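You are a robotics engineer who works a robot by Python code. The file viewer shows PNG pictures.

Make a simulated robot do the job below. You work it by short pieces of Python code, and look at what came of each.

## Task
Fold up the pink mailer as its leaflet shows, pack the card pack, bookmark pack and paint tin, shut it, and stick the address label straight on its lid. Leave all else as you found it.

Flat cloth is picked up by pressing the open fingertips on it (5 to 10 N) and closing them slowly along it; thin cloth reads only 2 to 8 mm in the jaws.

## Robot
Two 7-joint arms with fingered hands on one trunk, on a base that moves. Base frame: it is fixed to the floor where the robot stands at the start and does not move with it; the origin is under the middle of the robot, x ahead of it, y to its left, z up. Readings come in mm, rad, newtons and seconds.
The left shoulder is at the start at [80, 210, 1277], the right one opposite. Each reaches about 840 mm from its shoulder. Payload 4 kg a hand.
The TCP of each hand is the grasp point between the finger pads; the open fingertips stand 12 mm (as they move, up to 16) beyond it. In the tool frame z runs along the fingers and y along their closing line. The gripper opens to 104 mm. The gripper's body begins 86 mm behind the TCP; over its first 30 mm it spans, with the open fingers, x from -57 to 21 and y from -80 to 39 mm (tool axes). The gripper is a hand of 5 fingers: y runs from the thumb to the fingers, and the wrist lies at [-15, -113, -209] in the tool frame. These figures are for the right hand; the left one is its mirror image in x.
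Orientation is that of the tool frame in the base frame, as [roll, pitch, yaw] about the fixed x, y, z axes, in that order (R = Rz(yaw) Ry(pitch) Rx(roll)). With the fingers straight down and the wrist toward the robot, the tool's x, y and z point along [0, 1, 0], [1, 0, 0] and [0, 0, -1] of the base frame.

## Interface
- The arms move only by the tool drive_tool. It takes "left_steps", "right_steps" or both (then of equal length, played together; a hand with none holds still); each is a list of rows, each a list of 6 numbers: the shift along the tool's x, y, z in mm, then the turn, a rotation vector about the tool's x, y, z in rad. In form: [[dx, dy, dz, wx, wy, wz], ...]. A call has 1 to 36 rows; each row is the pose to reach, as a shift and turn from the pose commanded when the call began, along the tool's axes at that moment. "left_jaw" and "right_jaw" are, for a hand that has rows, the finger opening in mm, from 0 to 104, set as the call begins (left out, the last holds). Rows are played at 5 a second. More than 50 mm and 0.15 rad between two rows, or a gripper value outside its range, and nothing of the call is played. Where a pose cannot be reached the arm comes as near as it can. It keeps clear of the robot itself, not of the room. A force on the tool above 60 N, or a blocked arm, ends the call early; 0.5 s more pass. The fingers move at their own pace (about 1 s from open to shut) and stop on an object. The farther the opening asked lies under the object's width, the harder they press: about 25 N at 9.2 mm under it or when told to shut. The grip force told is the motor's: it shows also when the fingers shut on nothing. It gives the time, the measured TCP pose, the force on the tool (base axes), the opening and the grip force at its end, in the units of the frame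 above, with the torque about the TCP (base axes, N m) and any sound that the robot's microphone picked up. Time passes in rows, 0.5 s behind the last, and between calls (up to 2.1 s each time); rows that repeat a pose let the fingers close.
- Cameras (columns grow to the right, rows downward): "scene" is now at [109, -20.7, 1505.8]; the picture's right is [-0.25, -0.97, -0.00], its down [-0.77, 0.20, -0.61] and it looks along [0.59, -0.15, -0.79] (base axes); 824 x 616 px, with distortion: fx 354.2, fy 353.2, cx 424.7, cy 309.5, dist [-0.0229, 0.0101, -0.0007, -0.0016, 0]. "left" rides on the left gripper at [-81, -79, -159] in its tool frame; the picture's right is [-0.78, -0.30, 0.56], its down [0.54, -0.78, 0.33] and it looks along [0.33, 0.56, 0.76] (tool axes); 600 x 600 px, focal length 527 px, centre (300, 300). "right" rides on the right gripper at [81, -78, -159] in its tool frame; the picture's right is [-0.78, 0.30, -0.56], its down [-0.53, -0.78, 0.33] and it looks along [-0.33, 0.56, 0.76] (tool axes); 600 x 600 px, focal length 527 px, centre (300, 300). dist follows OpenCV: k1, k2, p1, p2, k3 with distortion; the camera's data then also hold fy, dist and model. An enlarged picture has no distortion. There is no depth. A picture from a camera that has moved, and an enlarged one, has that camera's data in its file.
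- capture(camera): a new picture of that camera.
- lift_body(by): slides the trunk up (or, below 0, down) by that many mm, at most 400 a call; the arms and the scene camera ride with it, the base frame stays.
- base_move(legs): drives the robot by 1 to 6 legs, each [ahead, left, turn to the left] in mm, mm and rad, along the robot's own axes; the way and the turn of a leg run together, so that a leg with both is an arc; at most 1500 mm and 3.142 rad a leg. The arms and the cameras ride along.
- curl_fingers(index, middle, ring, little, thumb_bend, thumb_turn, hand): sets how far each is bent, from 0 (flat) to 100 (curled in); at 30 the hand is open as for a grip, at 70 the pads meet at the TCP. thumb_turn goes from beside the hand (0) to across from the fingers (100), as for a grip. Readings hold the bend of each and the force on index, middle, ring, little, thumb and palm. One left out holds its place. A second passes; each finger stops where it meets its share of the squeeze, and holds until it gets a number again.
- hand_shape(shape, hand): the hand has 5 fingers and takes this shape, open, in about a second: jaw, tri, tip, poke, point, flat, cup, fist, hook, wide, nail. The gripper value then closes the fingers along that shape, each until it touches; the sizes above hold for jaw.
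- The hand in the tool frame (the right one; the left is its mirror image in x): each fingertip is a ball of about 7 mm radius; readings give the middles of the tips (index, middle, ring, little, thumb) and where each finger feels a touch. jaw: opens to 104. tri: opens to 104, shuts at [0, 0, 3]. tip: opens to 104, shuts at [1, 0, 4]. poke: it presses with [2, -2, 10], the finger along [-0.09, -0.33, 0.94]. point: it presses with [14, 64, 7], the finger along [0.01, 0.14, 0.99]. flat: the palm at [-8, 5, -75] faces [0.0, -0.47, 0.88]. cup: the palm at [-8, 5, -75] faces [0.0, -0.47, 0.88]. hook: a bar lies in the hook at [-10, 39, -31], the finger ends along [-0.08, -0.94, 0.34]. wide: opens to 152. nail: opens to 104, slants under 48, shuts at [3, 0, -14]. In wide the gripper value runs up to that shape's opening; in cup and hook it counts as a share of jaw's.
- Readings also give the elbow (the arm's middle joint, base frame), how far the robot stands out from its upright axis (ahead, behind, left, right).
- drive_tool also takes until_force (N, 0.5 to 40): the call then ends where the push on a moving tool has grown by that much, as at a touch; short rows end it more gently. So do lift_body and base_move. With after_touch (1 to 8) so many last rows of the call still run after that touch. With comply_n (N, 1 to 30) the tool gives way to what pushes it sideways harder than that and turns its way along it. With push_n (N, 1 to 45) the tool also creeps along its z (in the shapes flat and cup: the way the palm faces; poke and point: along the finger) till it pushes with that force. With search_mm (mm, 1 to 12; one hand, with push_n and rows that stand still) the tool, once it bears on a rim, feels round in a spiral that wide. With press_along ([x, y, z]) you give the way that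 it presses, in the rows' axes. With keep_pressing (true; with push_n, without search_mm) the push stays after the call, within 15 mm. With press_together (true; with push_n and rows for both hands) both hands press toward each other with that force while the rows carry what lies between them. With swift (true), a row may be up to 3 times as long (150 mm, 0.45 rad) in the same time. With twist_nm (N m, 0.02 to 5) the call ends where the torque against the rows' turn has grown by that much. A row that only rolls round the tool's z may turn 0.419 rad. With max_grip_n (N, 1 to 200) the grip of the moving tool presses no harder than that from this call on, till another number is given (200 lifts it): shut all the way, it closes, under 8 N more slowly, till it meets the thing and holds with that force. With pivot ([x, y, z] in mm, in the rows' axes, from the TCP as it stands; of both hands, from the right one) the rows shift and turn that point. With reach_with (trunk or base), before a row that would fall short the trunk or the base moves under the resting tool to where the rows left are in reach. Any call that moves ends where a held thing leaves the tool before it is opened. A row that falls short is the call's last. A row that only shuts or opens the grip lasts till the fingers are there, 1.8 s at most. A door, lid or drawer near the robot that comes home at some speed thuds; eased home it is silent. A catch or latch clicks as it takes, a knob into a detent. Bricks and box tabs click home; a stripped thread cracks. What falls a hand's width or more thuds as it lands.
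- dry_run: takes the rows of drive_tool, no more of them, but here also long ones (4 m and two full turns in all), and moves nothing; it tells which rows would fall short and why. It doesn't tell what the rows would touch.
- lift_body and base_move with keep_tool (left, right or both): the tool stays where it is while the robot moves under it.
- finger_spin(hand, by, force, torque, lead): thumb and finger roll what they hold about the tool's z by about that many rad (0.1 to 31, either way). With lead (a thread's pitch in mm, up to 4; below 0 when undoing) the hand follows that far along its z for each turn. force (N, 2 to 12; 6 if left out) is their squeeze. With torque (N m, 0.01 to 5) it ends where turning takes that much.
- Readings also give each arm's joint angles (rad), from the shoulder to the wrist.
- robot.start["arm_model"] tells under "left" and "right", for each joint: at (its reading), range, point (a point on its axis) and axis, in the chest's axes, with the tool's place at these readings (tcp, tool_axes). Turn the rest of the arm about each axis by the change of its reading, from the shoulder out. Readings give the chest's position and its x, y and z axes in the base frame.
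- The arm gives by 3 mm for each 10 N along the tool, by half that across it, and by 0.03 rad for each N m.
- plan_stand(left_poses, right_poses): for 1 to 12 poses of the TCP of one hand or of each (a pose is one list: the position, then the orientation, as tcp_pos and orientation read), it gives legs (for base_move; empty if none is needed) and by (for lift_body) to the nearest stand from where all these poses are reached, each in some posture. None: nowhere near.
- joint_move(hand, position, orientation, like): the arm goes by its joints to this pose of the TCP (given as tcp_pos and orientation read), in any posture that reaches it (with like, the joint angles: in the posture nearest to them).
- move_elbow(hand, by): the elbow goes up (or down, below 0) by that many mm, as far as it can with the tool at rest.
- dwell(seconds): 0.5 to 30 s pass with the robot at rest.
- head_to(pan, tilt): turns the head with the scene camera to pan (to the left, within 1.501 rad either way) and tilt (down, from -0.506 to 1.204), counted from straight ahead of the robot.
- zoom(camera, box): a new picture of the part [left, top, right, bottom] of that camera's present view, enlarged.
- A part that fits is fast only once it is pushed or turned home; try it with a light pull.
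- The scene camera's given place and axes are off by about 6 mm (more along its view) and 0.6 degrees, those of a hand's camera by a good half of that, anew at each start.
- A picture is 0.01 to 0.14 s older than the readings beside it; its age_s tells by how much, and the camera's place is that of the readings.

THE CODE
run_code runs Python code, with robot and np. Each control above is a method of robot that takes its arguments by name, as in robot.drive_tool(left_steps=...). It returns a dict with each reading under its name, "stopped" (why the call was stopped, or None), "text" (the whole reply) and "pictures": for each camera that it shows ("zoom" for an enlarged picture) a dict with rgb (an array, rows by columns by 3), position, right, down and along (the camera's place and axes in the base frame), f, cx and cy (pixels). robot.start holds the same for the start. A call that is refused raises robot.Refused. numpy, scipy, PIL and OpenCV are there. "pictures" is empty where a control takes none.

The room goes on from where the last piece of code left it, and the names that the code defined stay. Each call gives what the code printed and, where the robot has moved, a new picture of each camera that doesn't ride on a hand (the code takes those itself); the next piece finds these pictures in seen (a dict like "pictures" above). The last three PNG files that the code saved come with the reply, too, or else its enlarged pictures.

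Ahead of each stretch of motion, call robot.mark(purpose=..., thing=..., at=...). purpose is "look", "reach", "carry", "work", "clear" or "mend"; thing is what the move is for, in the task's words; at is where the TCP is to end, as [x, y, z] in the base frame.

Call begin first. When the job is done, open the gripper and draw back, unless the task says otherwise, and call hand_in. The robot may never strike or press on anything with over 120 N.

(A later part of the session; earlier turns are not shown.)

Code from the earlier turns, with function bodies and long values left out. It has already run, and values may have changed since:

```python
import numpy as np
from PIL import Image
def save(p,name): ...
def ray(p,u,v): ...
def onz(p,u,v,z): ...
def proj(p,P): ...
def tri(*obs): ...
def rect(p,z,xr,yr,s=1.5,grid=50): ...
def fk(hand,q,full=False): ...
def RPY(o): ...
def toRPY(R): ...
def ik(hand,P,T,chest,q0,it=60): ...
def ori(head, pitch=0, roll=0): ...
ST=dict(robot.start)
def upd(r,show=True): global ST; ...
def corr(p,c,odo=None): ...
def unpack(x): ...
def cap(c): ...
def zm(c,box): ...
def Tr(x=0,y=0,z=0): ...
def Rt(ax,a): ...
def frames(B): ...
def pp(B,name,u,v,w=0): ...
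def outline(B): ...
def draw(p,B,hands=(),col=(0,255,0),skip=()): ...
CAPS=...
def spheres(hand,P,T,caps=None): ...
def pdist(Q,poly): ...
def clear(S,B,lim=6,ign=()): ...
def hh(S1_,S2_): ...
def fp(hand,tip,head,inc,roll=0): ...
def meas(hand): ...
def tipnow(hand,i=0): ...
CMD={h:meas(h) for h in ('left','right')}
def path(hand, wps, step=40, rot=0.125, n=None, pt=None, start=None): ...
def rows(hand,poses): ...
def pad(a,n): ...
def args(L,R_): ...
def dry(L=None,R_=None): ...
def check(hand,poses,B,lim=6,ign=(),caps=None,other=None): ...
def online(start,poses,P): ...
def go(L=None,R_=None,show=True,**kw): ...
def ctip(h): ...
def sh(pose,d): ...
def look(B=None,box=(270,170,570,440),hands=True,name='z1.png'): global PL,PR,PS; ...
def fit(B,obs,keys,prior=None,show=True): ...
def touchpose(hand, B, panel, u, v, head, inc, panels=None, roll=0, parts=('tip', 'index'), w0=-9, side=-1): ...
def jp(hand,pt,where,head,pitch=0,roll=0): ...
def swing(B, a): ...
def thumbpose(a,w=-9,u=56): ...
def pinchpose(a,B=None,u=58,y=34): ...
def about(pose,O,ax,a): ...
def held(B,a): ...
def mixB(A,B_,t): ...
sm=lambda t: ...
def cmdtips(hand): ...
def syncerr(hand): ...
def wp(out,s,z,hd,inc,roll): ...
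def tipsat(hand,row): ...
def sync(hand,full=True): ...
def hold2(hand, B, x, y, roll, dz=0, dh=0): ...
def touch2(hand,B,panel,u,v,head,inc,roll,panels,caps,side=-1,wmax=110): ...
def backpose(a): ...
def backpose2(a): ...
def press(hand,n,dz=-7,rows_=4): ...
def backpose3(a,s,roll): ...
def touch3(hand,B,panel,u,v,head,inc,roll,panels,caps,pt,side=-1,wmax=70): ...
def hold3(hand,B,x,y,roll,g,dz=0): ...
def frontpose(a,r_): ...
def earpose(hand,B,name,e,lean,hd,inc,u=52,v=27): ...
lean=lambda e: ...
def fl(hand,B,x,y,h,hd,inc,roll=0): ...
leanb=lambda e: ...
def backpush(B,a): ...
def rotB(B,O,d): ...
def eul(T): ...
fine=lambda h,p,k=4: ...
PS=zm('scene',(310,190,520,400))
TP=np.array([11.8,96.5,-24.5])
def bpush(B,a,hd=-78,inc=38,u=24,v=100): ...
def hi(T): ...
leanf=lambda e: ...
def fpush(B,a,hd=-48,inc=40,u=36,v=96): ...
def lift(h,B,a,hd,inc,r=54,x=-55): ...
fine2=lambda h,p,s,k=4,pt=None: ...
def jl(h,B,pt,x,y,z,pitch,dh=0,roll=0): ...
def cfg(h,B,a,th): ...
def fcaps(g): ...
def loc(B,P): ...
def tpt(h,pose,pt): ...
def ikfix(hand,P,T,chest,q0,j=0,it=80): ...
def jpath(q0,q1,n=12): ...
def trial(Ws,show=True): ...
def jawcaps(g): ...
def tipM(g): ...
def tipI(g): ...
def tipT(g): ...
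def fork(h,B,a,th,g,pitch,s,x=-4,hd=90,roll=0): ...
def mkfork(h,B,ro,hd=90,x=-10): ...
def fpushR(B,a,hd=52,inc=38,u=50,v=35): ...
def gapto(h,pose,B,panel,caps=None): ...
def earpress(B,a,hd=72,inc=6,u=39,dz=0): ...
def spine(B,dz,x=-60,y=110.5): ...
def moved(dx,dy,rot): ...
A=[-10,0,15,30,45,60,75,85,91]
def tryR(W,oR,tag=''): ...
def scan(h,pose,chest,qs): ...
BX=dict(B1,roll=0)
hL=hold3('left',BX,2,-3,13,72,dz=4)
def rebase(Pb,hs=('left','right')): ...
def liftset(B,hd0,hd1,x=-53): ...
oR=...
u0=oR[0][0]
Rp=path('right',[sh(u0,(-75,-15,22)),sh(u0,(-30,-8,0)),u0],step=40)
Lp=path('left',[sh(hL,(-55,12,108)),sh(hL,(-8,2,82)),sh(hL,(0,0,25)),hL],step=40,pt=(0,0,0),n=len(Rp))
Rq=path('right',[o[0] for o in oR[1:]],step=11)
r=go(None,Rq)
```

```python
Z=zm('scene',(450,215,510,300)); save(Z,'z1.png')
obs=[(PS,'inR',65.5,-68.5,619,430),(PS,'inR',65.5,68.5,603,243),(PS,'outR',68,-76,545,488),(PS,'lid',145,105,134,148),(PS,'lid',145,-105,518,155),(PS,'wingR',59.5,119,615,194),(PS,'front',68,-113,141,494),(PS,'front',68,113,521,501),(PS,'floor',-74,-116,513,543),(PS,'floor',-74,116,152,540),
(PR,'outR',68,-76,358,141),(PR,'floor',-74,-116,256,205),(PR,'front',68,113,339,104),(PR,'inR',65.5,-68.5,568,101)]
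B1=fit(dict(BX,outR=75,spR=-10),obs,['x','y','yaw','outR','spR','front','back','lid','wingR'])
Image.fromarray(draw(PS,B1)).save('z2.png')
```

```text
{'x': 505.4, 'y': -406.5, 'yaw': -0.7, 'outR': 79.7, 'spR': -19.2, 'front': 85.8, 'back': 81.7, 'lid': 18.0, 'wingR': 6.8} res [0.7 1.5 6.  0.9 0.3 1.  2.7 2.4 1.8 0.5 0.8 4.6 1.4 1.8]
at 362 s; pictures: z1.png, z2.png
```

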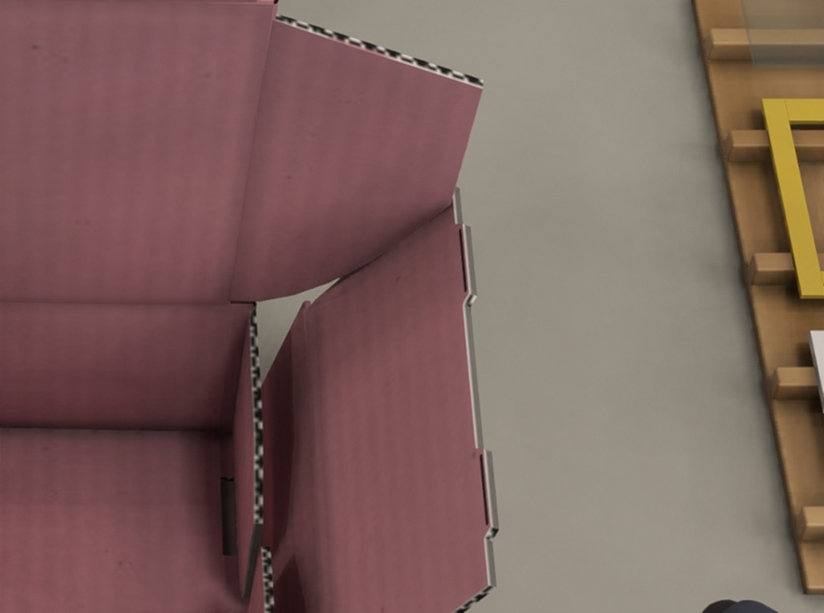

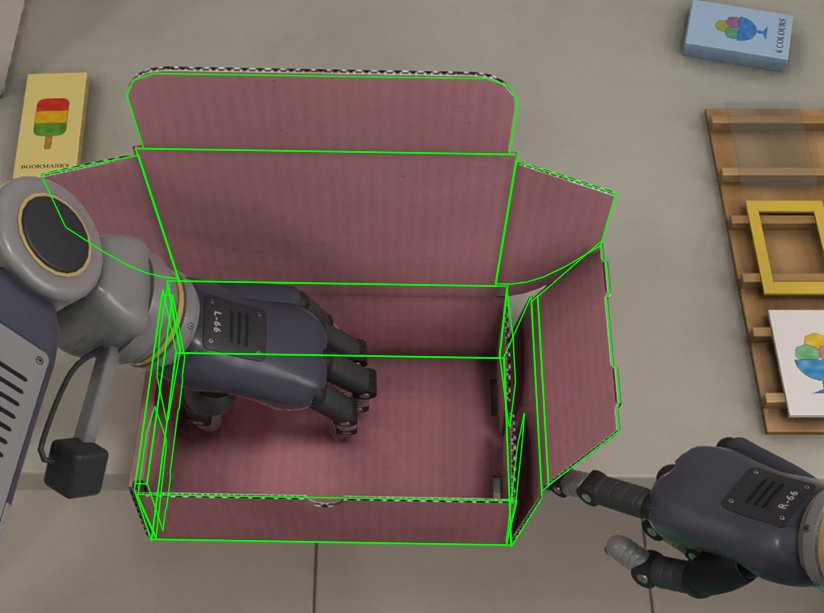

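```python
BX=dict(B1,back=91,lid=4.5,wingR=7,x=505.2,yaw=-0.6,front=86)
def lidpush(B,back,lid,hd=40,inc=14): 
    B2=dict(B,back=back,lid=lid,wingR=3,outR=38,spR=-8)
    return touch3('right',B2,'wingR',24,108,B['yaw']+hd,inc,0,['wingR','lid'],CAPS['long'],TP,side=1)+(B2,)
oP=[lidpush(BX,*a) for a in ((92,12),(91,4),(86,0),(85,-10),(85,-24))]
for o in oP: print(np.round(loc(BX,tpt('right',o[0],TP))),o[1],clear(spheres('right',*o[0]),o[2],lim=20))
la=lambda a:lift('right',BX,a,46,18,r=52,x=-53)[0]
wR=[la(68),la(48),sh(la(32),(-20,-14,0)),fl('right',BX,-112,-185,70,44,16),fl('right',BX,-70,-165,165,42,14),oP[0][0]]
Rp=path('right',wR,step=42); Rq=path('right',[o[0] for o in oP[1:]],step=16,start=Rp[-1])
F_=fine2('right',Rp,CMD['right'])
for a in (32,48): check('right',F_[9:],dict(BX,outR=a,spR=-8),lim=16)
print(len(Rp),len(Rq)); dry(None,Rp+Rq)
```

```text
[  38. -128.  171.] ('tip', 'wingR', [24.0, 108.0]) {('tip', 'lid'): 17.2, ('tip', 'wingR'): -0.0, ('index', 'wingR'): 6.4}
[  56. -128.  175.] ('tip', 'wingR', [24.0, 108.0]) {('tip', 'lid'): 17.2, ('tip', 'wingR'): 0.0, ('index', 'wingR'): 8.3}
[  79. -128.  176.] ('tip', 'wingR', [24.0, 108.0]) {('tip', 'lid'): 17.2, ('tip', 'wingR'): -0.0, ('index', 'wingR'): 9.9}
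[ 100. -128.  174.] ('tip', 'wingR', [24.0, 108.0]) {('tip', 'lid'): 17.2, ('tip', 'wingR'): 0.0, ('index', 'wingR'): 11.5}
[ 125. -128.  166.] ('tip', 'wingR', [24.0, 108.0]) {('tip', 'lid'): 17.2, ('tip', 'wingR'): 0.0, ('index', 'wingR'): 12.8}
right 31 rows; near: {('tip', 'outR'): (14.8, 0), ('tip', 'wingR'): (15.2, 30)} 
right 31 rows; near: {('tip', 'wingR'): (15.2, 30)} 
10 6
every row is in reach
right fingertips at the last pose, as now bent (base frame): [[628.0, -539.0, 942.0], [558.0, -621.0, 955.0], [566.0, -635.0, 960.0], [573.0, -645.0, 964.0], [575.0, -572.0, 935.0]]
at 362 s; pictures: scene
```

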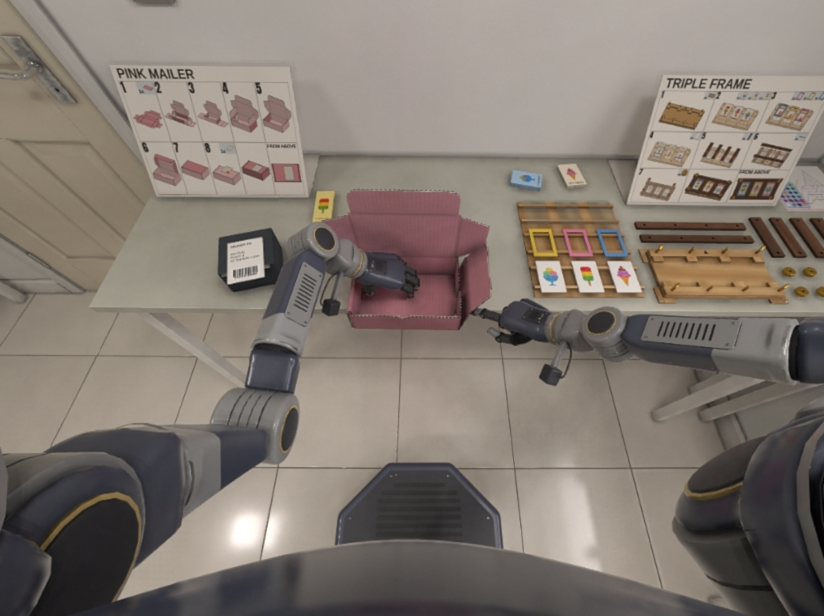

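```python
robot.mark(purpose='mend',thing='lid: push back so its wing clears the right side wall',at=[float(v) for v in Rq[-1][0]])
r=go(None,Rp+Rq)
print(ST['right_fingertips'][0],ST['right_elbow'])
look(dict(oP[-1][2]),(320,160,540,340))
```

```text
t 365.3 stopped: None
left [514.3, -366.9, 795.0] [3.12, -0.235, 0.014] F [-0.6, 1.6, 19.3] gap 71.7 ff [7.8, 0.0, 0.1, 0.0, 12.1, 0.1]
right [567.2, -598.1, 903.7] [2.89, -0.003, 2.264] F [-1.3, -0.2, 2.1] gap 50.6 ff [2.4, 0.1, 0.0, 0.0, 0.0, 0.1]
  > left_still pressing with: 20
  > left_touch: [[-8.4, 44.6, 11.1], -, -, -, [-1.1, -52.3, 10.2]]
  > right_touch: [[7.3, 104.1, -23.3], -, -, -, -]
  > right joints allow a turn about the tool's z of: [0.349, -2.094]
  right tip [ 626.7 -533.5  950.9] err 3.6 q [0.79, 1.48, -2.15, 1.35, 2.38, -0.13, -0.84]
[11.8, 96.0, -24.0] [253.8, -864.8, 1244.5]
at 365 s; pictures: scene, z1.png, z2.png
```

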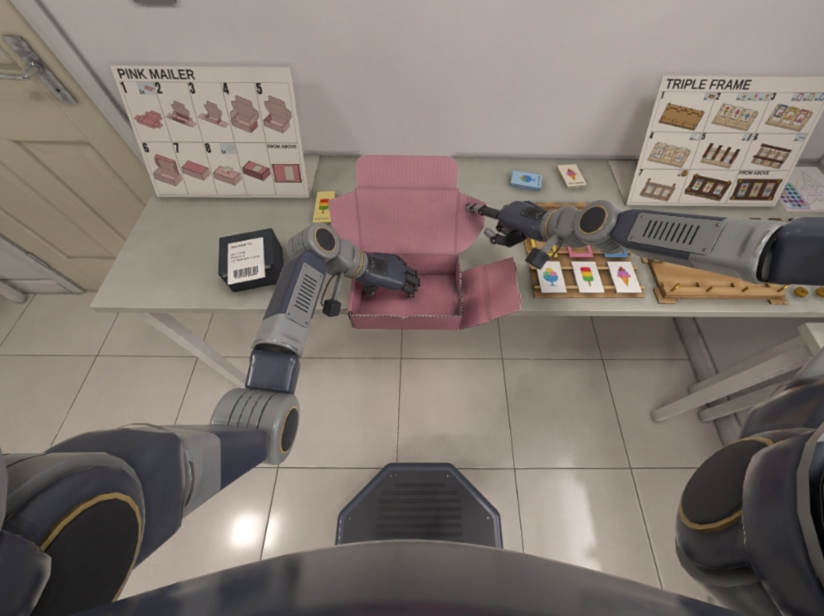

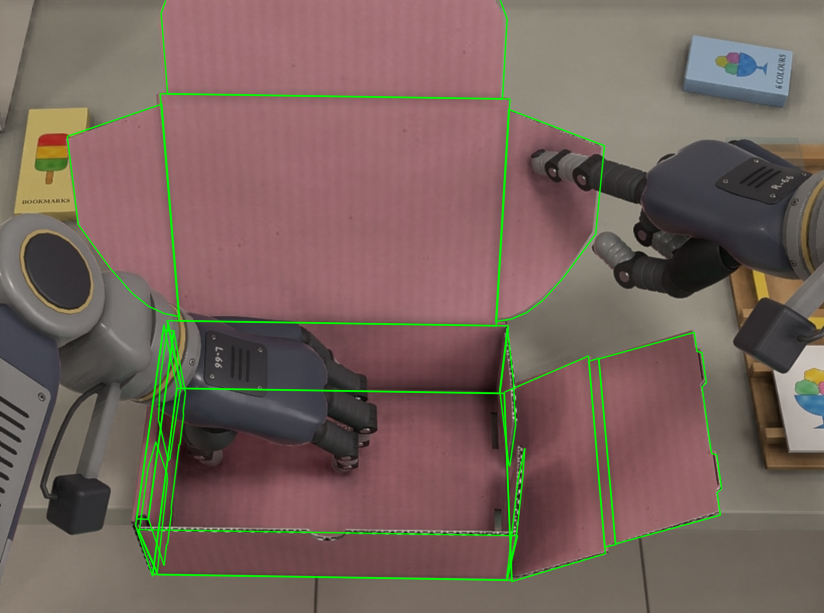

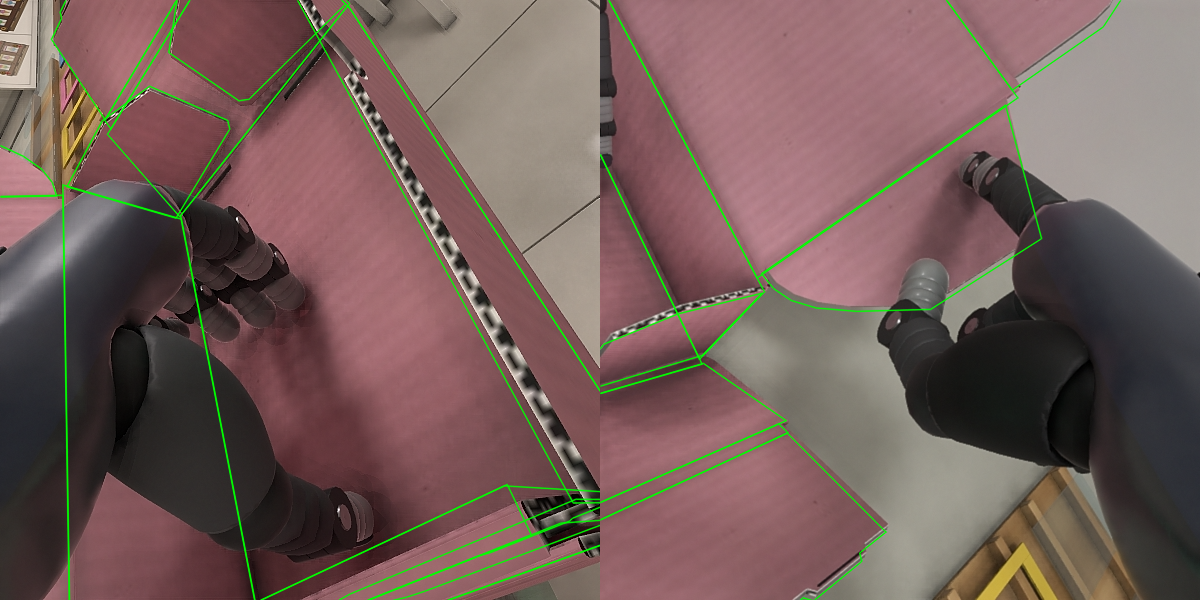

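```python
r=upd(robot.move_elbow(hand='right',by=-190),False)
print(r['stopped'],ST['right_joint angles'],ST['right_elbow'],meas('right')[0],ST['right_finger forces'])
BX=dict(BX,outR=38,spR=-8,back=85,lid=-10,wingR=3)
G=52
def cfg2(B,a,sp,i): 
    d=dict(B,outR=a,spR=sp,inR=i)
    if a>80: d.update(eFR=90,eBR=90)
    return d
def forkR(B,a,sp,i,pitch,s,x,hd,roll,g=G):
    B2=cfg2(B,a,sp,i); p,w=touch3('right',B2,'inR',s,x,B['yaw']+hd,pitch+28,-roll,['inR'],fcaps(g),tipI(g)); return p,w,B2
specR=[(39,-8,0,-18,62,-40,70,0),(50,-7,0,-18,58,-36,74,0),(62,-5,0,-18,53,-30,79,2),(76,-3,0,-20,47,-22,85,4),(91,3,0,-24,42,-14,89,6),(91,24,3,-26,33,-10,90,6),(91,44,8,-24,28,-10,90,6),(91,59,14,-21,28,-10,90,6),(91,70,22,-17,33,-10,90,6),(91,77,33,-14,40,-10,90,6),(91,82,43,-11,45,-10,90,6),(91,85,53,-8,50,-10,90,6)]
oK=[forkR(BX,*s_) for s_ in specR]
Ln=spheres('left',*meas('left'),jawcaps(72))
for s_,o in zip(specR,oK):
    S=spheres('right',*o[0],jawcaps(G))
    print(s_[:3],'tip',np.round(loc(BX,tpt('right',o[0],tipI(G)))),'th',np.round(loc(BX,tpt('right',o[0],tipT(G)))),o[1],hh(S,Ln)[0],{k:v for k,v in clear(S,o[2],lim=14).items() if k[1]!='inR' or k[0] not in('tip','fing','lit')},{k:v for k,v in clear(Ln,o[2],lim=25).items() if k[1]=='inR'})
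```

```text
None [0.904, 0.831, -1.318, 1.354, 1.189, -0.784, -0.511] [176.6, -825.9, 1053.5] [ 567.3 -597.3  902.6] [1.6, 0.0, 0.0, 0.0, 0.0, 0.0]
(39, -8, 0) tip [ -40. -246.   49.] th [ -56. -308.   29.] ('fing', 'inR', [77.0, -39.0]) 218 {} {}
(50, -7, 0) tip [ -36. -227.   75.] th [ -48. -291.   55.] ('fing', 'inR', [72.0, -35.0]) 203 {} {}
(62, -5, 0) tip [ -30. -202.   96.] th [ -36. -266.   76.] ('fing', 'inR', [72.0, -30.0]) 184 {} {}
(76, -3, 0) tip [ -22. -167.  112.] th [ -20. -230.   90.] ('fing', 'inR', [63.0, -23.0]) 156 {} {}
(91, 3, 0) tip [ -14. -123.  118.] th [  -6. -185.   92.] ('fing', 'inR', [60.0, -16.0]) 117 {} {}
(91, 24, 3) tip [ -10. -104.  107.] th [  -1. -164.   79.] ('tip', 'inR', [33.0, -10.0]) 94 {} {}
(91, 44, 8) tip [-10. -93.  97.] th [  -1. -154.   71.] ('tip', 'inR', [28.0, -10.0]) 80 {} {}
(91, 59, 14) tip [-10. -84.  87.] th [  -2. -147.   65.] ('tip', 'inR', [28.0, -10.0]) 68 {} {}
(91, 70, 22) tip [-10. -75.  77.] th [  -2. -139.   59.] ('tip', 'inR', [33.0, -10.0]) 56 {} {('fing', 'inR'): 23.3}
(91, 77, 33) tip [-10. -68.  63.] th [  -2. -133.   48.] ('tip', 'inR', [40.0, -10.0]) 44 {('ttip', 'eBR'): 13.3, ('ttip', 'eFR'): 11.3, ('ttip', 'outR'): 8.1} {}
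(91, 82, 43) tip [-10. -66.  49.] th [  -3. -132.   38.] ('tip', 'inR', [45.0, -10.0]) 37 {('ttip', 'eBR'): 12.7, ('ttip', 'eFR'): 10.7, ('ttip', 'outR'): 7.5, ('thumb', 'outR'): 12.9} {}
(91, 85, 53) tip [-10. -69.  36.] th [  -3. -135.   28.] ('tip', 'inR', [50.0, -10.0]) 35 {('ttip', 'eFR'): 13.1, ('ttip', 'outR'): 10.0} {}
at 367 s; pictures: scene
```

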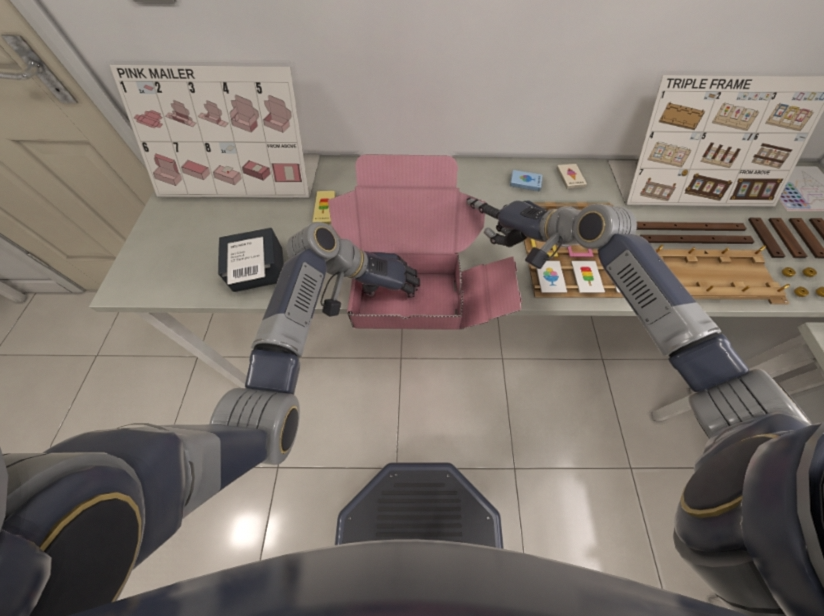

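```python
ey=frames(BX)['floor'][0][:3,1]
pre=sh(oK[0][0],-ey*13+[-2,0,2]); hov=sh(pre,-ey*8+[0,0,58])
for cps in (None,jawcaps(104),jawcaps(20)): check('right',[hov],BX,lim=25,caps=cps)
Rp=path('right',[sh(CMD['right'],(-45,-12,0)),hov],step=42,pt=(0,0,0))
check('right',fine2('right',Rp,CMD['right'],pt=(0,0,0))[4:],dict(BX,lid=-5),lim=20)
K1=path('right',[sh(pre,-ey*5+[0,0,25]),pre]+[o[0] for o in oK[:5]],step=22,pt=(0,0,0),start=hov)
K2=path('right',[o[0] for o in oK[5:9]],step=14,pt=(0,0,0),start=K1[-1])
tx=robot.dry_run(**args(None,Rp+K1+K2))['text']; print(len(Rp),len(K1),len(K2),tx)
if tx.startswith('every'):
    robot.mark(purpose='reach',thing='right inner panel of the mailer',at=[float(v) for v in pre[0]])
    r=go(None,Rp)
    if not r['stopped']: upd(robot.hand_shape(shape='jaw',hand='right'),False)
    dry(None,K1+K2)
    look(BX,(320,160,540,340))
```

```text
right 1 rows; near: {} 
right 1 rows; near: {} 
right 1 rows; near: {} 
right 20 rows; near: {('tip', 'wingR'): (6.1, 0), ('index', 'wingR'): (16.8, 0)} 
6 11 5 every row is in reach
right fingertips at the last pose, as now bent (base frame): [[487.0, -425.0, 914.0], [504.0, -538.0, 907.0], [519.0, -542.0, 914.0], [531.0, -543.0, 919.0], [480.0, -492.0, 887.0]]
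t 369.4 stopped: None
left [514.5, -366.9, 795.0] [3.12, -0.235, 0.014] F [-0.7, 1.4, 20.3] gap 72.1 ff [8.2, 0.0, 0.0, 0.0, 12.0, 0.0]
right [456.5, -704.3, 884.1] [2.826, -0.007, 2.783] F [-0.3, 0.0, 0.1] gap 50.8 ff [0.1, 0.1, 0.0, 0.0, 0.0, 0.0]
  > left_still pressing with: 20
  > left_touch: [[-7.8, 45.1, 11.5], -, -, -, [-1.3, -51.8, 9.6]]
  > right joints allow a turn about the tool's z of: [2.967, -1.92]
  right tip [ 474.1 -621.4  936.7] err 2.4 q [1.23, 0.83, -1.31, 1.2, 1.76, -1.33, -1.48]
every row is in reach
right fingertips at the last pose, as now bent (base frame): [[494.0, -459.0, 866.0], [511.0, -457.0, 869.0], [527.0, -463.0, 870.0], [541.0, -469.0, 889.0], [501.0, -568.0, 836.0]]
at 370 s; pictures: scene, z1.png, z2.png
```

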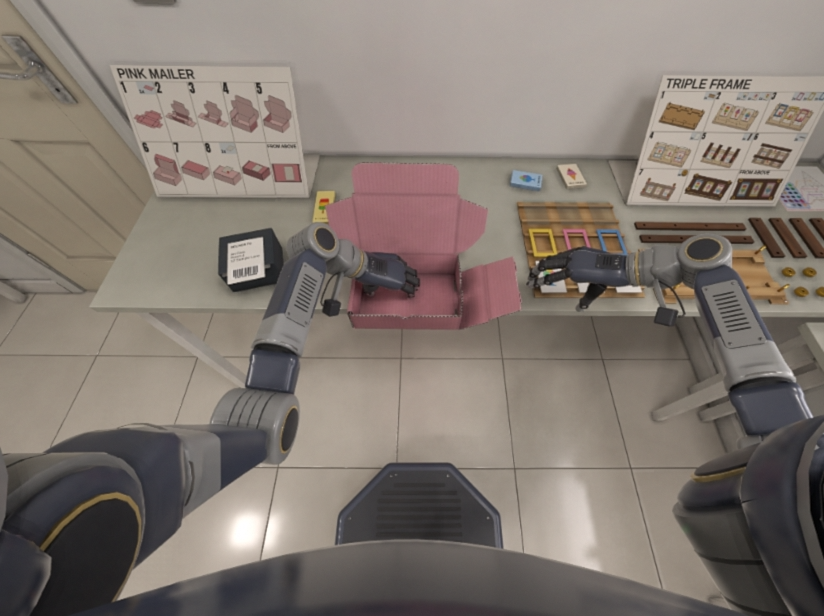

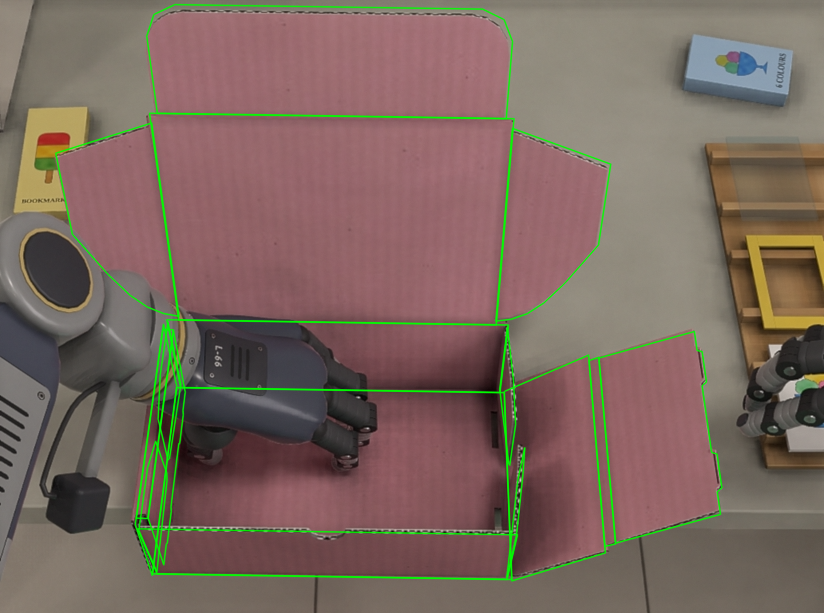

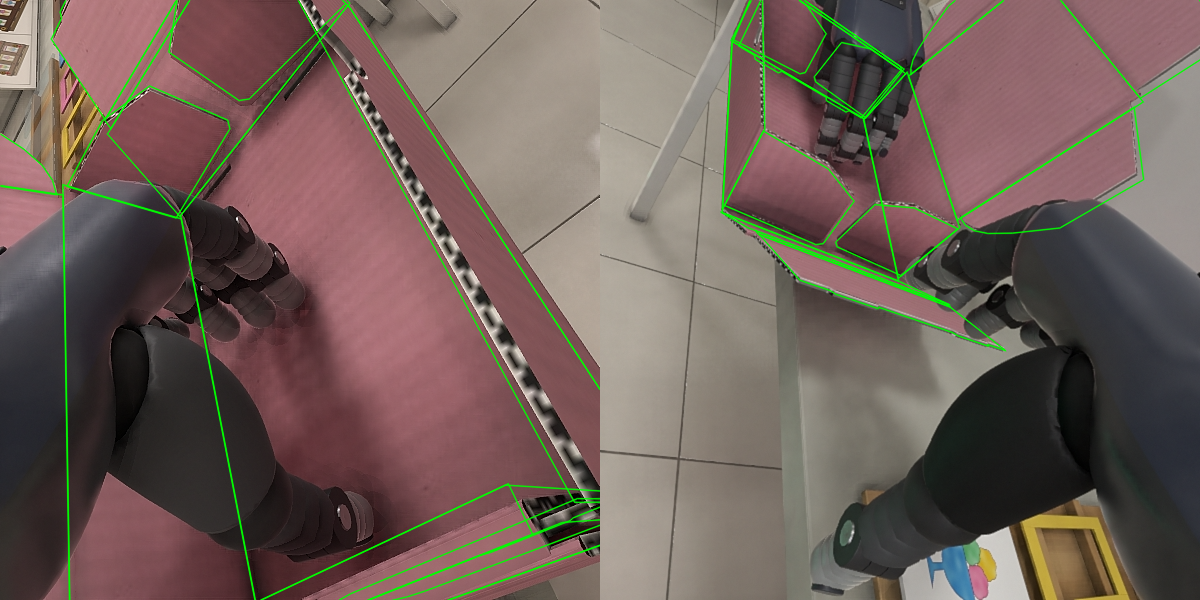

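```python
robot.mark(purpose='work',thing='right side wall: fold up',at=[float(v) for v in K1[-1][0]])
r=go(None,K1,right_jaw=G)
if not r['stopped'] and sum(ST['right_finger forces'][:4])>0.8:
    robot.mark(purpose='work',thing='right inner panel: roll over',at=[float(v) for v in K2[-1][0]])
    r=go(None,K2)
print(ST['right_fingertips'])
look(oK[8][2],(320,160,540,340))
```

```text
t 373.4 stopped: None
left [514.5, -366.8, 795.0] [3.12, -0.235, 0.014] F [-2.0, 0.9, 20.5] gap 71.7 ff [7.9, 0.0, 0.0, 0.1, 12.8, 0.0]
right [497.1, -558.7, 894.3] [2.721, 0.102, 3.116] F [0.6, -0.8, -0.2] gap 51.5 ff [0.0, 0.6, 0.0, 0.0, 0.0, 0.1]
  > left_still pressing with: 20
  > left_touch: [[-7.4, 44.7, 10.9], -, -, -, [-1.1, -52.5, 10.4]]
  > right_touch: [-, [-12.7, 52.9, -3.3], -, -, -]
  > right joints allow a turn about the tool's z of: [4.189, -1.571]
  right tip [ 491.  -526.8  904.2] err 4.2 q [0.79, 0.86, -1.23, 1.05, 1.88, -1.3, -1.66]
[[5.9, 33.3, 3.3], [-12.4, 33.5, 3.7], [-27.2, 34.1, 0.5], [-42.4, 35.7, -12.4], [0.4, -34.0, 3.7]]
at 373 s; pictures: scene, z1.png, z2.png
```

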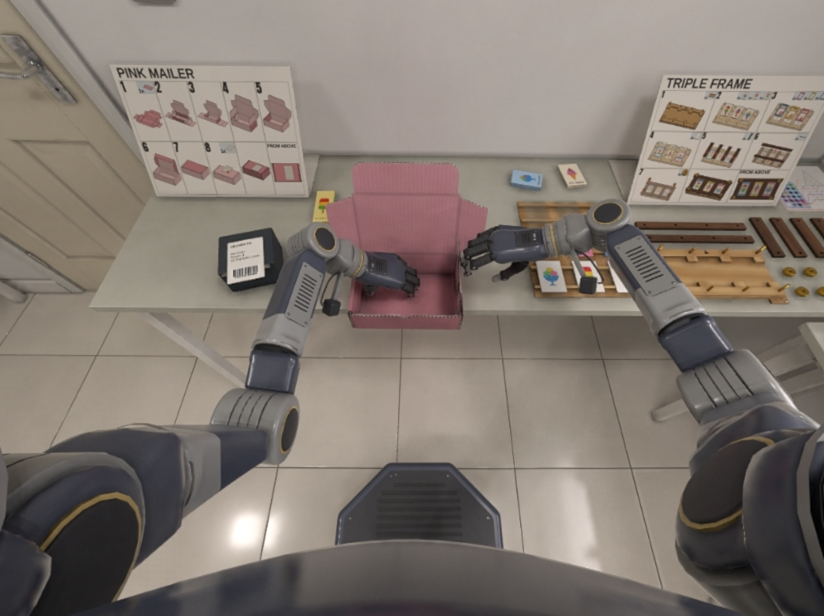

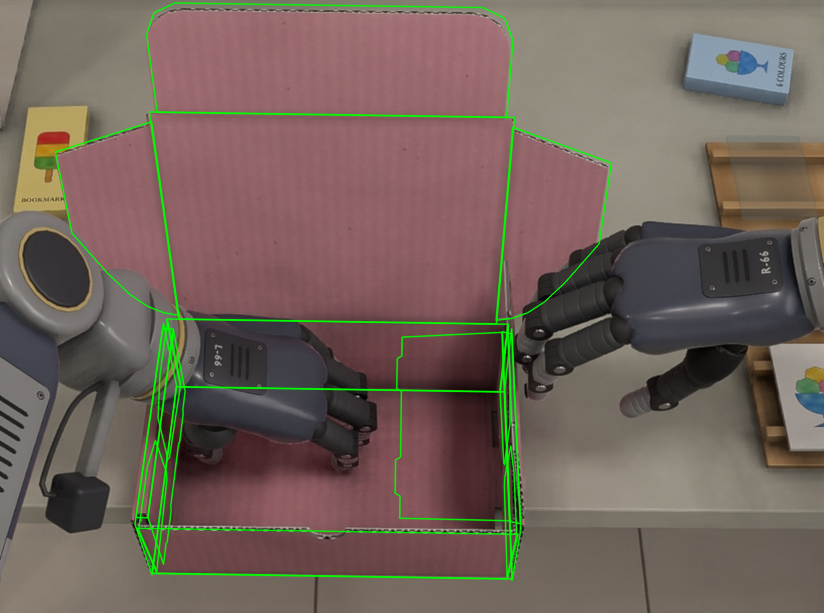

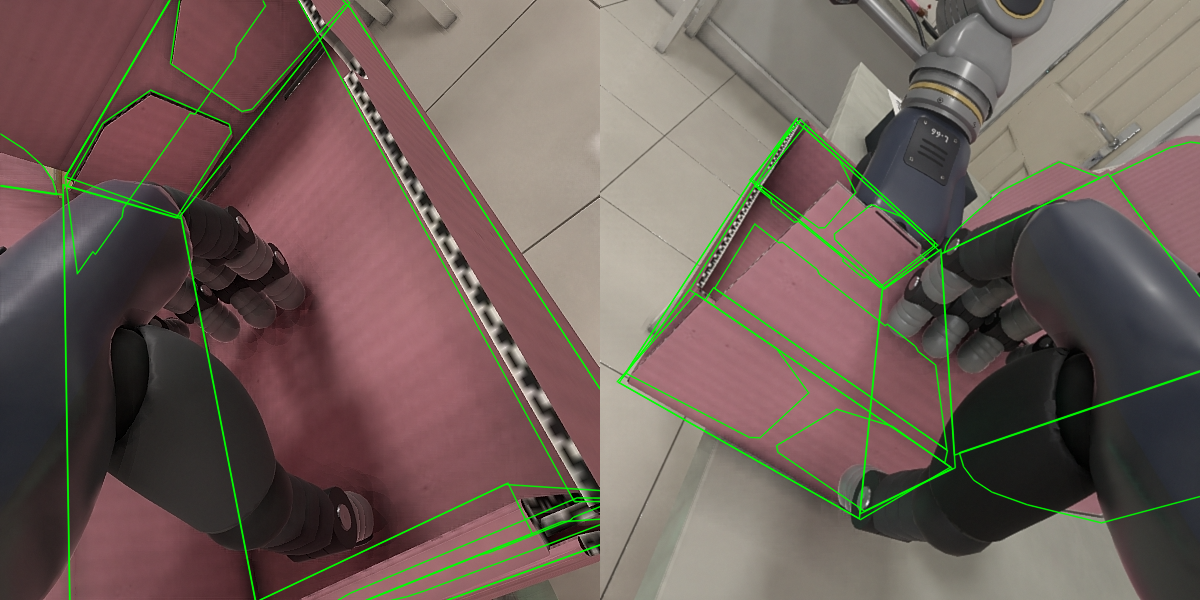

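```python
K2=path('right',[o[0] for o in oK[5:9]],step=12,pt=(0,0,0))
robot.mark(purpose='work',thing='right inner panel: roll over',at=[float(v) for v in K2[-1][0]])
r=go(None,K2)
print(ST['right_fingertips'])
look(oK[8][2],(320,160,540,340))
Zr=zm('right',(20,160,220,360)); save(Zr,'z3.png')
```

```text
t 375.1 stopped: None
left [514.5, -366.8, 795.0] [3.12, -0.235, 0.014] F [-1.5, 0.5, 20.0] gap 71.9 ff [8.0, 0.0, 0.0, 0.0, 11.6, 0.0]
right [502.6, -512.9, 856.1] [2.841, 0.102, 3.132] F [0.1, -1.0, 2.2] gap 51.9 ff [2.4, 0.0, 0.0, 0.0, 0.0, 0.0]
  > left_still pressing with: 20
  > left_touch: [[-9.1, 45.1, 10.9], -, -, -, [-1.1, -52.2, 10.7]]
  > right_touch: [[9.5, 35.5, 11.5], -, -, -, -]
  > right joints allow a turn about the tool's z of: [4.363, -1.745]
  right tip [ 496.  -479.5  861.7] err 2.7 q [0.66, 0.86, -1.29, 1.03, 1.78, -1.14, -1.59]
[[6.3, 33.7, 3.9], [-10.6, 32.8, 4.4], [-27.2, 34.1, 0.5], [-42.4, 35.7, -12.4], [0.4, -34.0, 3.7]]
at 375 s; pictures: scene, z1.png, z2.png, z3.png
```

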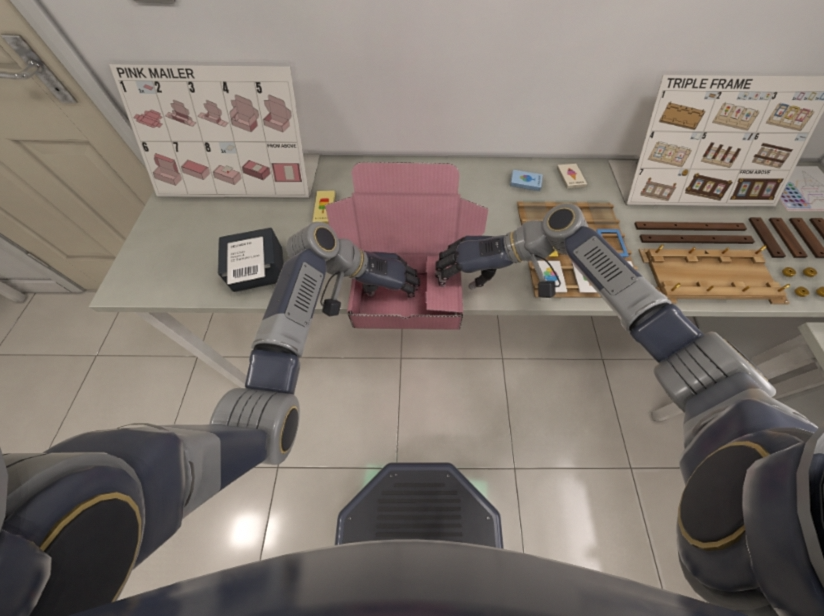

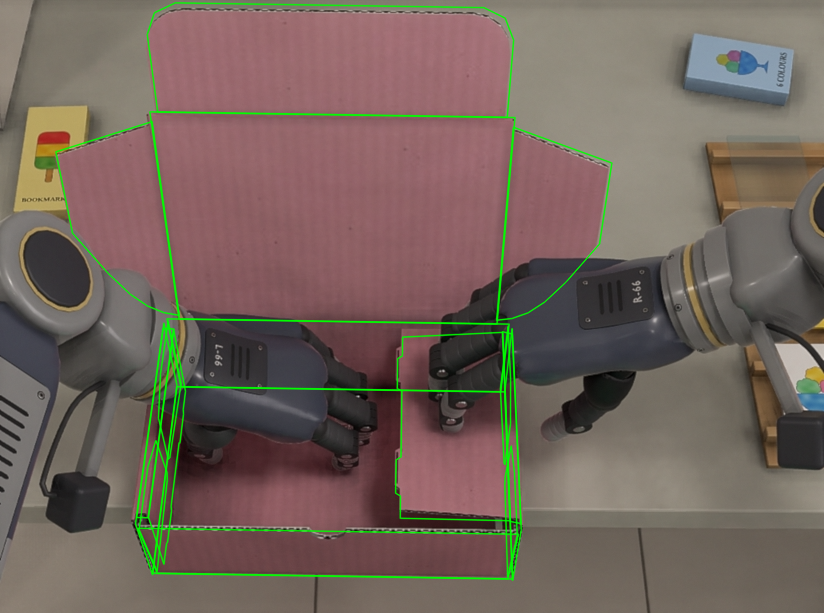

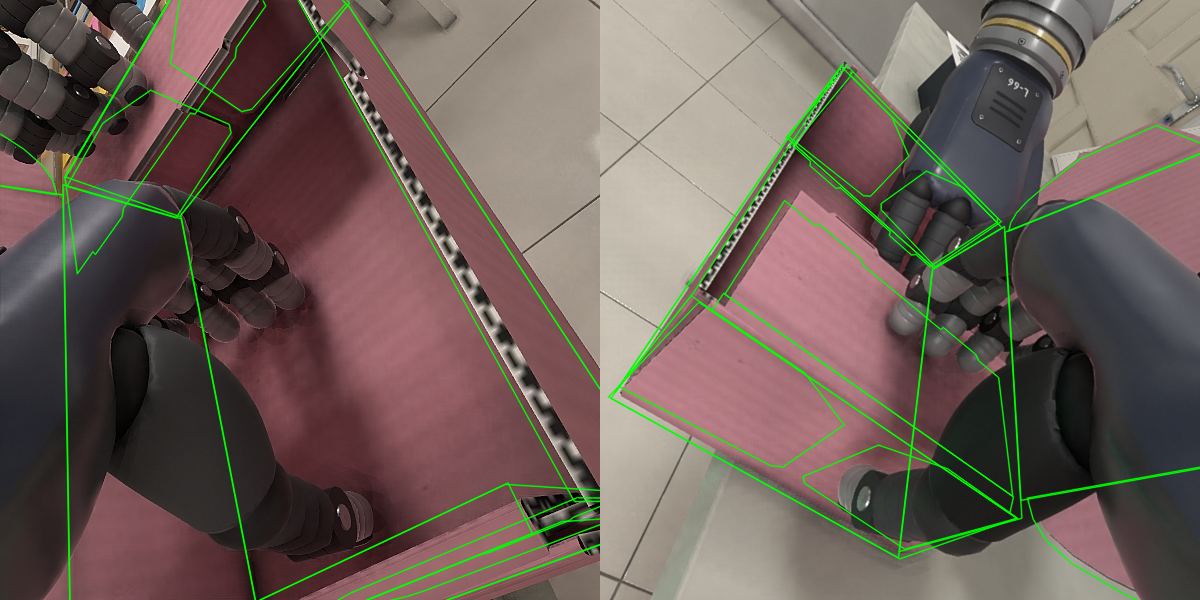

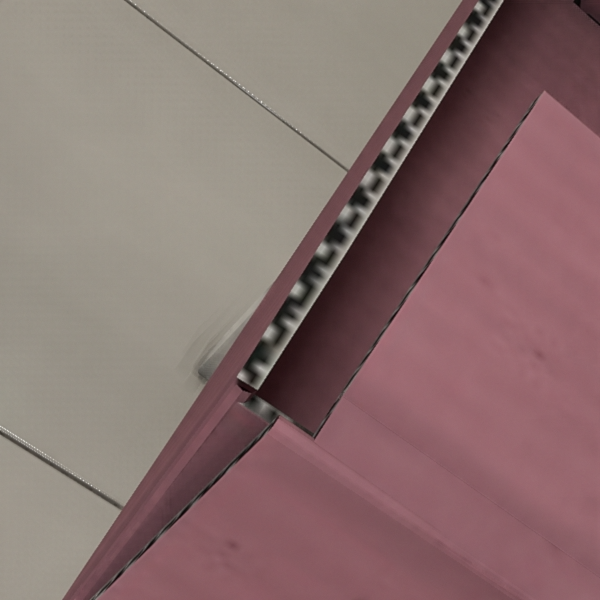

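```python
Kc=path('right',[o[0] for o in oK[9:]],step=10,pt=(0,0,0))
robot.mark(purpose='work',thing='right inner panel: roll over',at=[float(v) for v in Kc[-1][0]])
r=go(None,Kc)
print(ST['right_fingertips'],loc(BX,tipnow('right',0)),loc(BX,tipnow('right',4)))
look(oK[-1][2],(320,160,540,340))
Zr=zm('right',(60,120,260,320)); save(Zr,'z3.png')
```

```text
t 376.3 stopped: None
left [514.5, -366.7, 795.0] [3.12, -0.235, 0.014] F [-1.7, 0.3, 19.7] gap 71.7 ff [7.7, 0.0, 0.0, 0.1, 12.1, 0.1]
right [499.7, -506.2, 821.2] [2.996, 0.102, 3.131] F [-0.1, 1.7, 2.5] gap 51.5 ff [2.5, 0.1, 0.1, 0.1, 0.0, 0.0]
  > left_still pressing with: 20
  > left_touch: [[-8.1, 45.3, 10.8], -, -, -, [-0.6, -51.8, 11.2]]
  > right_touch: [[6.4, 29.9, 6.7], -, -, -, -]
  > right joints allow a turn about the tool's z of: [4.189, -1.745]
  right tip [ 493.9 -472.8  822.2] err 3.0 q [0.6, 0.86, -1.36, 1.03, 1.64, -1.05, -1.47]
[[6.0, 33.2, 3.2], [-12.1, 32.9, 3.8], [-27.2, 34.1, 0.5], [-42.4, 35.7, -12.4], [0.4, -34.0, 3.7]] [-10.6 -66.5  39.2] [  -4.  -132.9   29.6]
at 376 s; pictures: scene, z1.png, z2.png, z3.png
```

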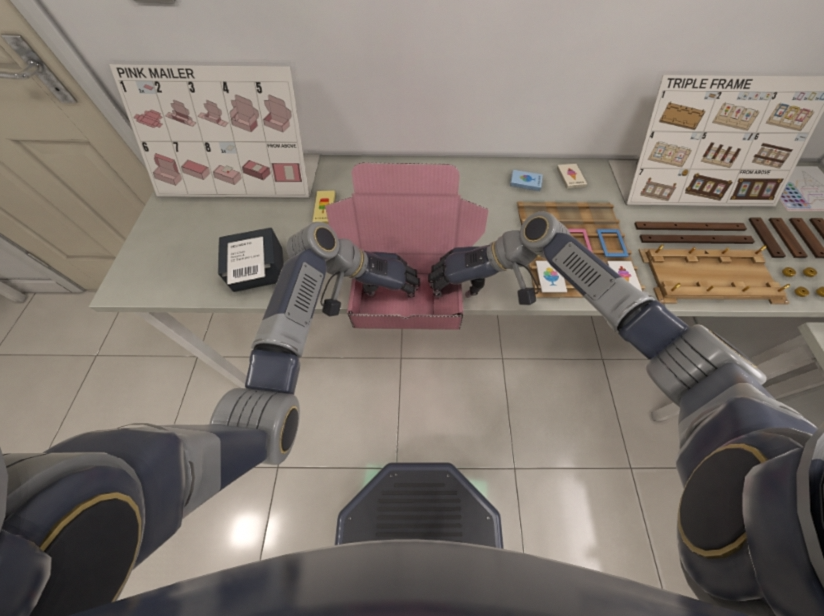

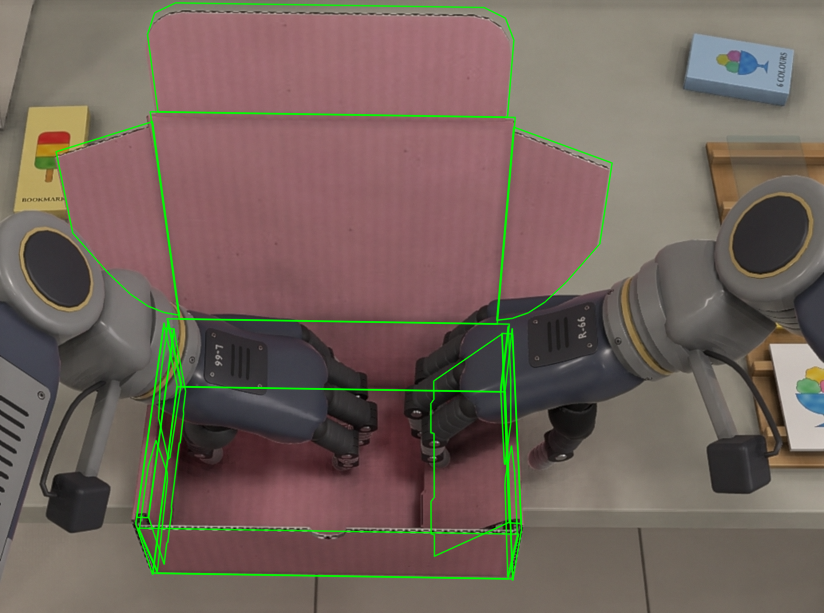

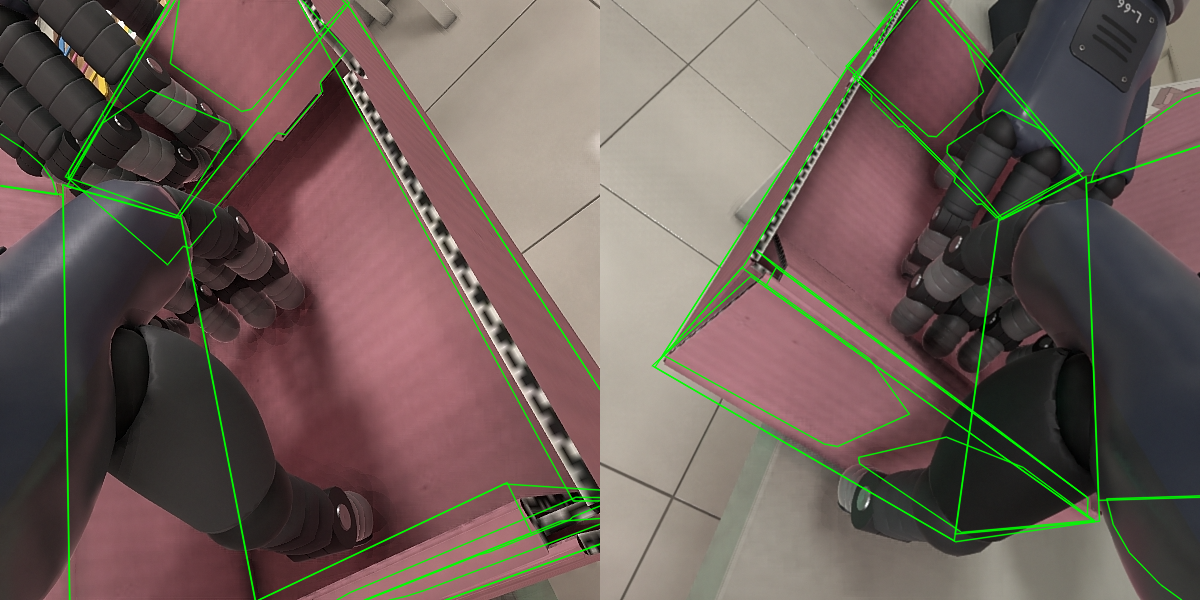

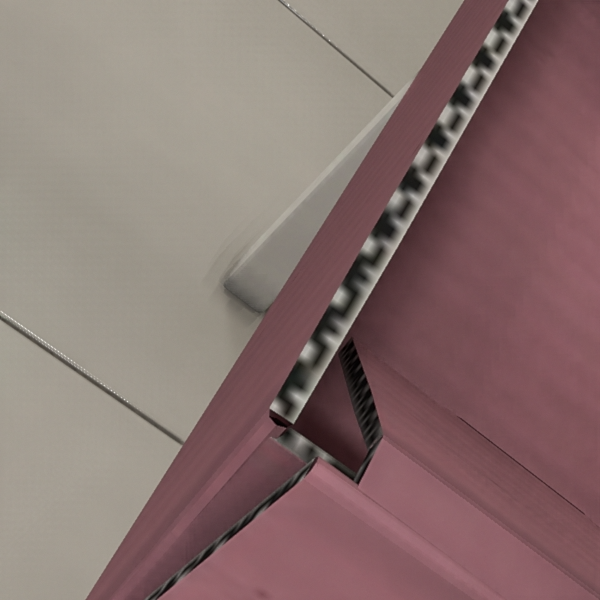

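```python
m1=jl('right',BX,tipT(28),-3,127,21,-6,roll=-6)
fin=jl('right',BX,(0,0,3),-4,113,15,-3,roll=-6)
print(loc(BX,tpt('right',m1,tipI(28))),loc(BX,tpt('right',fin,tipI(9))),clear(spheres('right',*fin,jawcaps(9)),cfg2(BX,90,90,90),lim=8))
robot.mark(purpose='work',thing='right inner panel: press tabs into slots',at=[float(v) for v in fin[0]])
r=go(None,path('right',[m1],n=4,pt=(0,0,0)),right_jaw=28)
print(ST['right_fingertips'],loc(BX,tipnow('right',0)),loc(BX,tipnow('right',4)))
if not r['stopped'] and ST['right_finger_gap']<34 and max(ST['right_finger forces'])<8:
    r=go(None,path('right',[fin],n=4,pt=(0,0,0))+[fin]*2,right_jaw=0,max_grip_n=16)
    print(ST['right_fingertips'],loc(BX,tipnow('right',0)),loc(BX,tipnow('right',4)))
look(cfg2(BX,90,90,90),(320,160,540,340))
Zr=zm('right',(100,100,300,300)); save(Zr,'z3.png')
```

```text
[ -9.4 -84.2  24.2] [ -10.  -101.5   14.4] {('tip', 'floor'): 7.1, ('tip', 'eBR'): 3.8, ('lit', 'eBR'): 5.7, ('ttip', 'eBR'): 6.3, ('tip', 'eFR'): 4.0, ('ttip', 'eFR'): 3.4, ('tip', 'outR'): 7.3, ('ttip', 'outR'): -0.1, ('fing', 'spR'): 7.6, ('palm', 'spR'): 6.4, ('tip', 'inR'): -1.3, ('fing', 'inR'): 7.4, ('lit', 'inR'): 0.6, ('palm', 'inR'): 7.0}
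t 377.6 stopped: None
left [514.5, -366.6, 795.0] [3.12, -0.235, 0.014] F [-1.2, 0.0, 19.2] gap 71.7 ff [7.3, 0.1, 0.0, 0.0, 12.8, 0.1]
right [500.2, -511.1, 809.7] [3.034, 0.103, 3.133] F [-0.4, 2.2, 1.7] gap 36.0 ff [2.1, 0.1, 0.1, 0.0, 0.1, 0.0]
  > left_still pressing with: 20
  > left_touch: [[-8.4, 45.0, 11.0], -, -, -, [-0.6, -51.5, 10.9]]
  > right_touch: [[6.1, 20.2, 6.5], -, -, -, -]
  > right joints allow a turn about the tool's z of: [4.189, -1.745]
  right tip [ 494.4 -484.6  807.1] err 0.9 q [0.59, 0.87, -1.39, 1.01, 1.64, -1.03, -1.47]
[[6.3, 26.1, 4.8], [-10.8, 26.4, 3.8], [-27.0, 24.7, 0.5], [-42.8, 24.7, -11.6], [0.0, -19.4, 1.8]] [-10.  -78.2  24.1] [  -3.5 -123.8   22.8]
at 378 s; pictures: scene, z1.png, z2.png, z3.png
```

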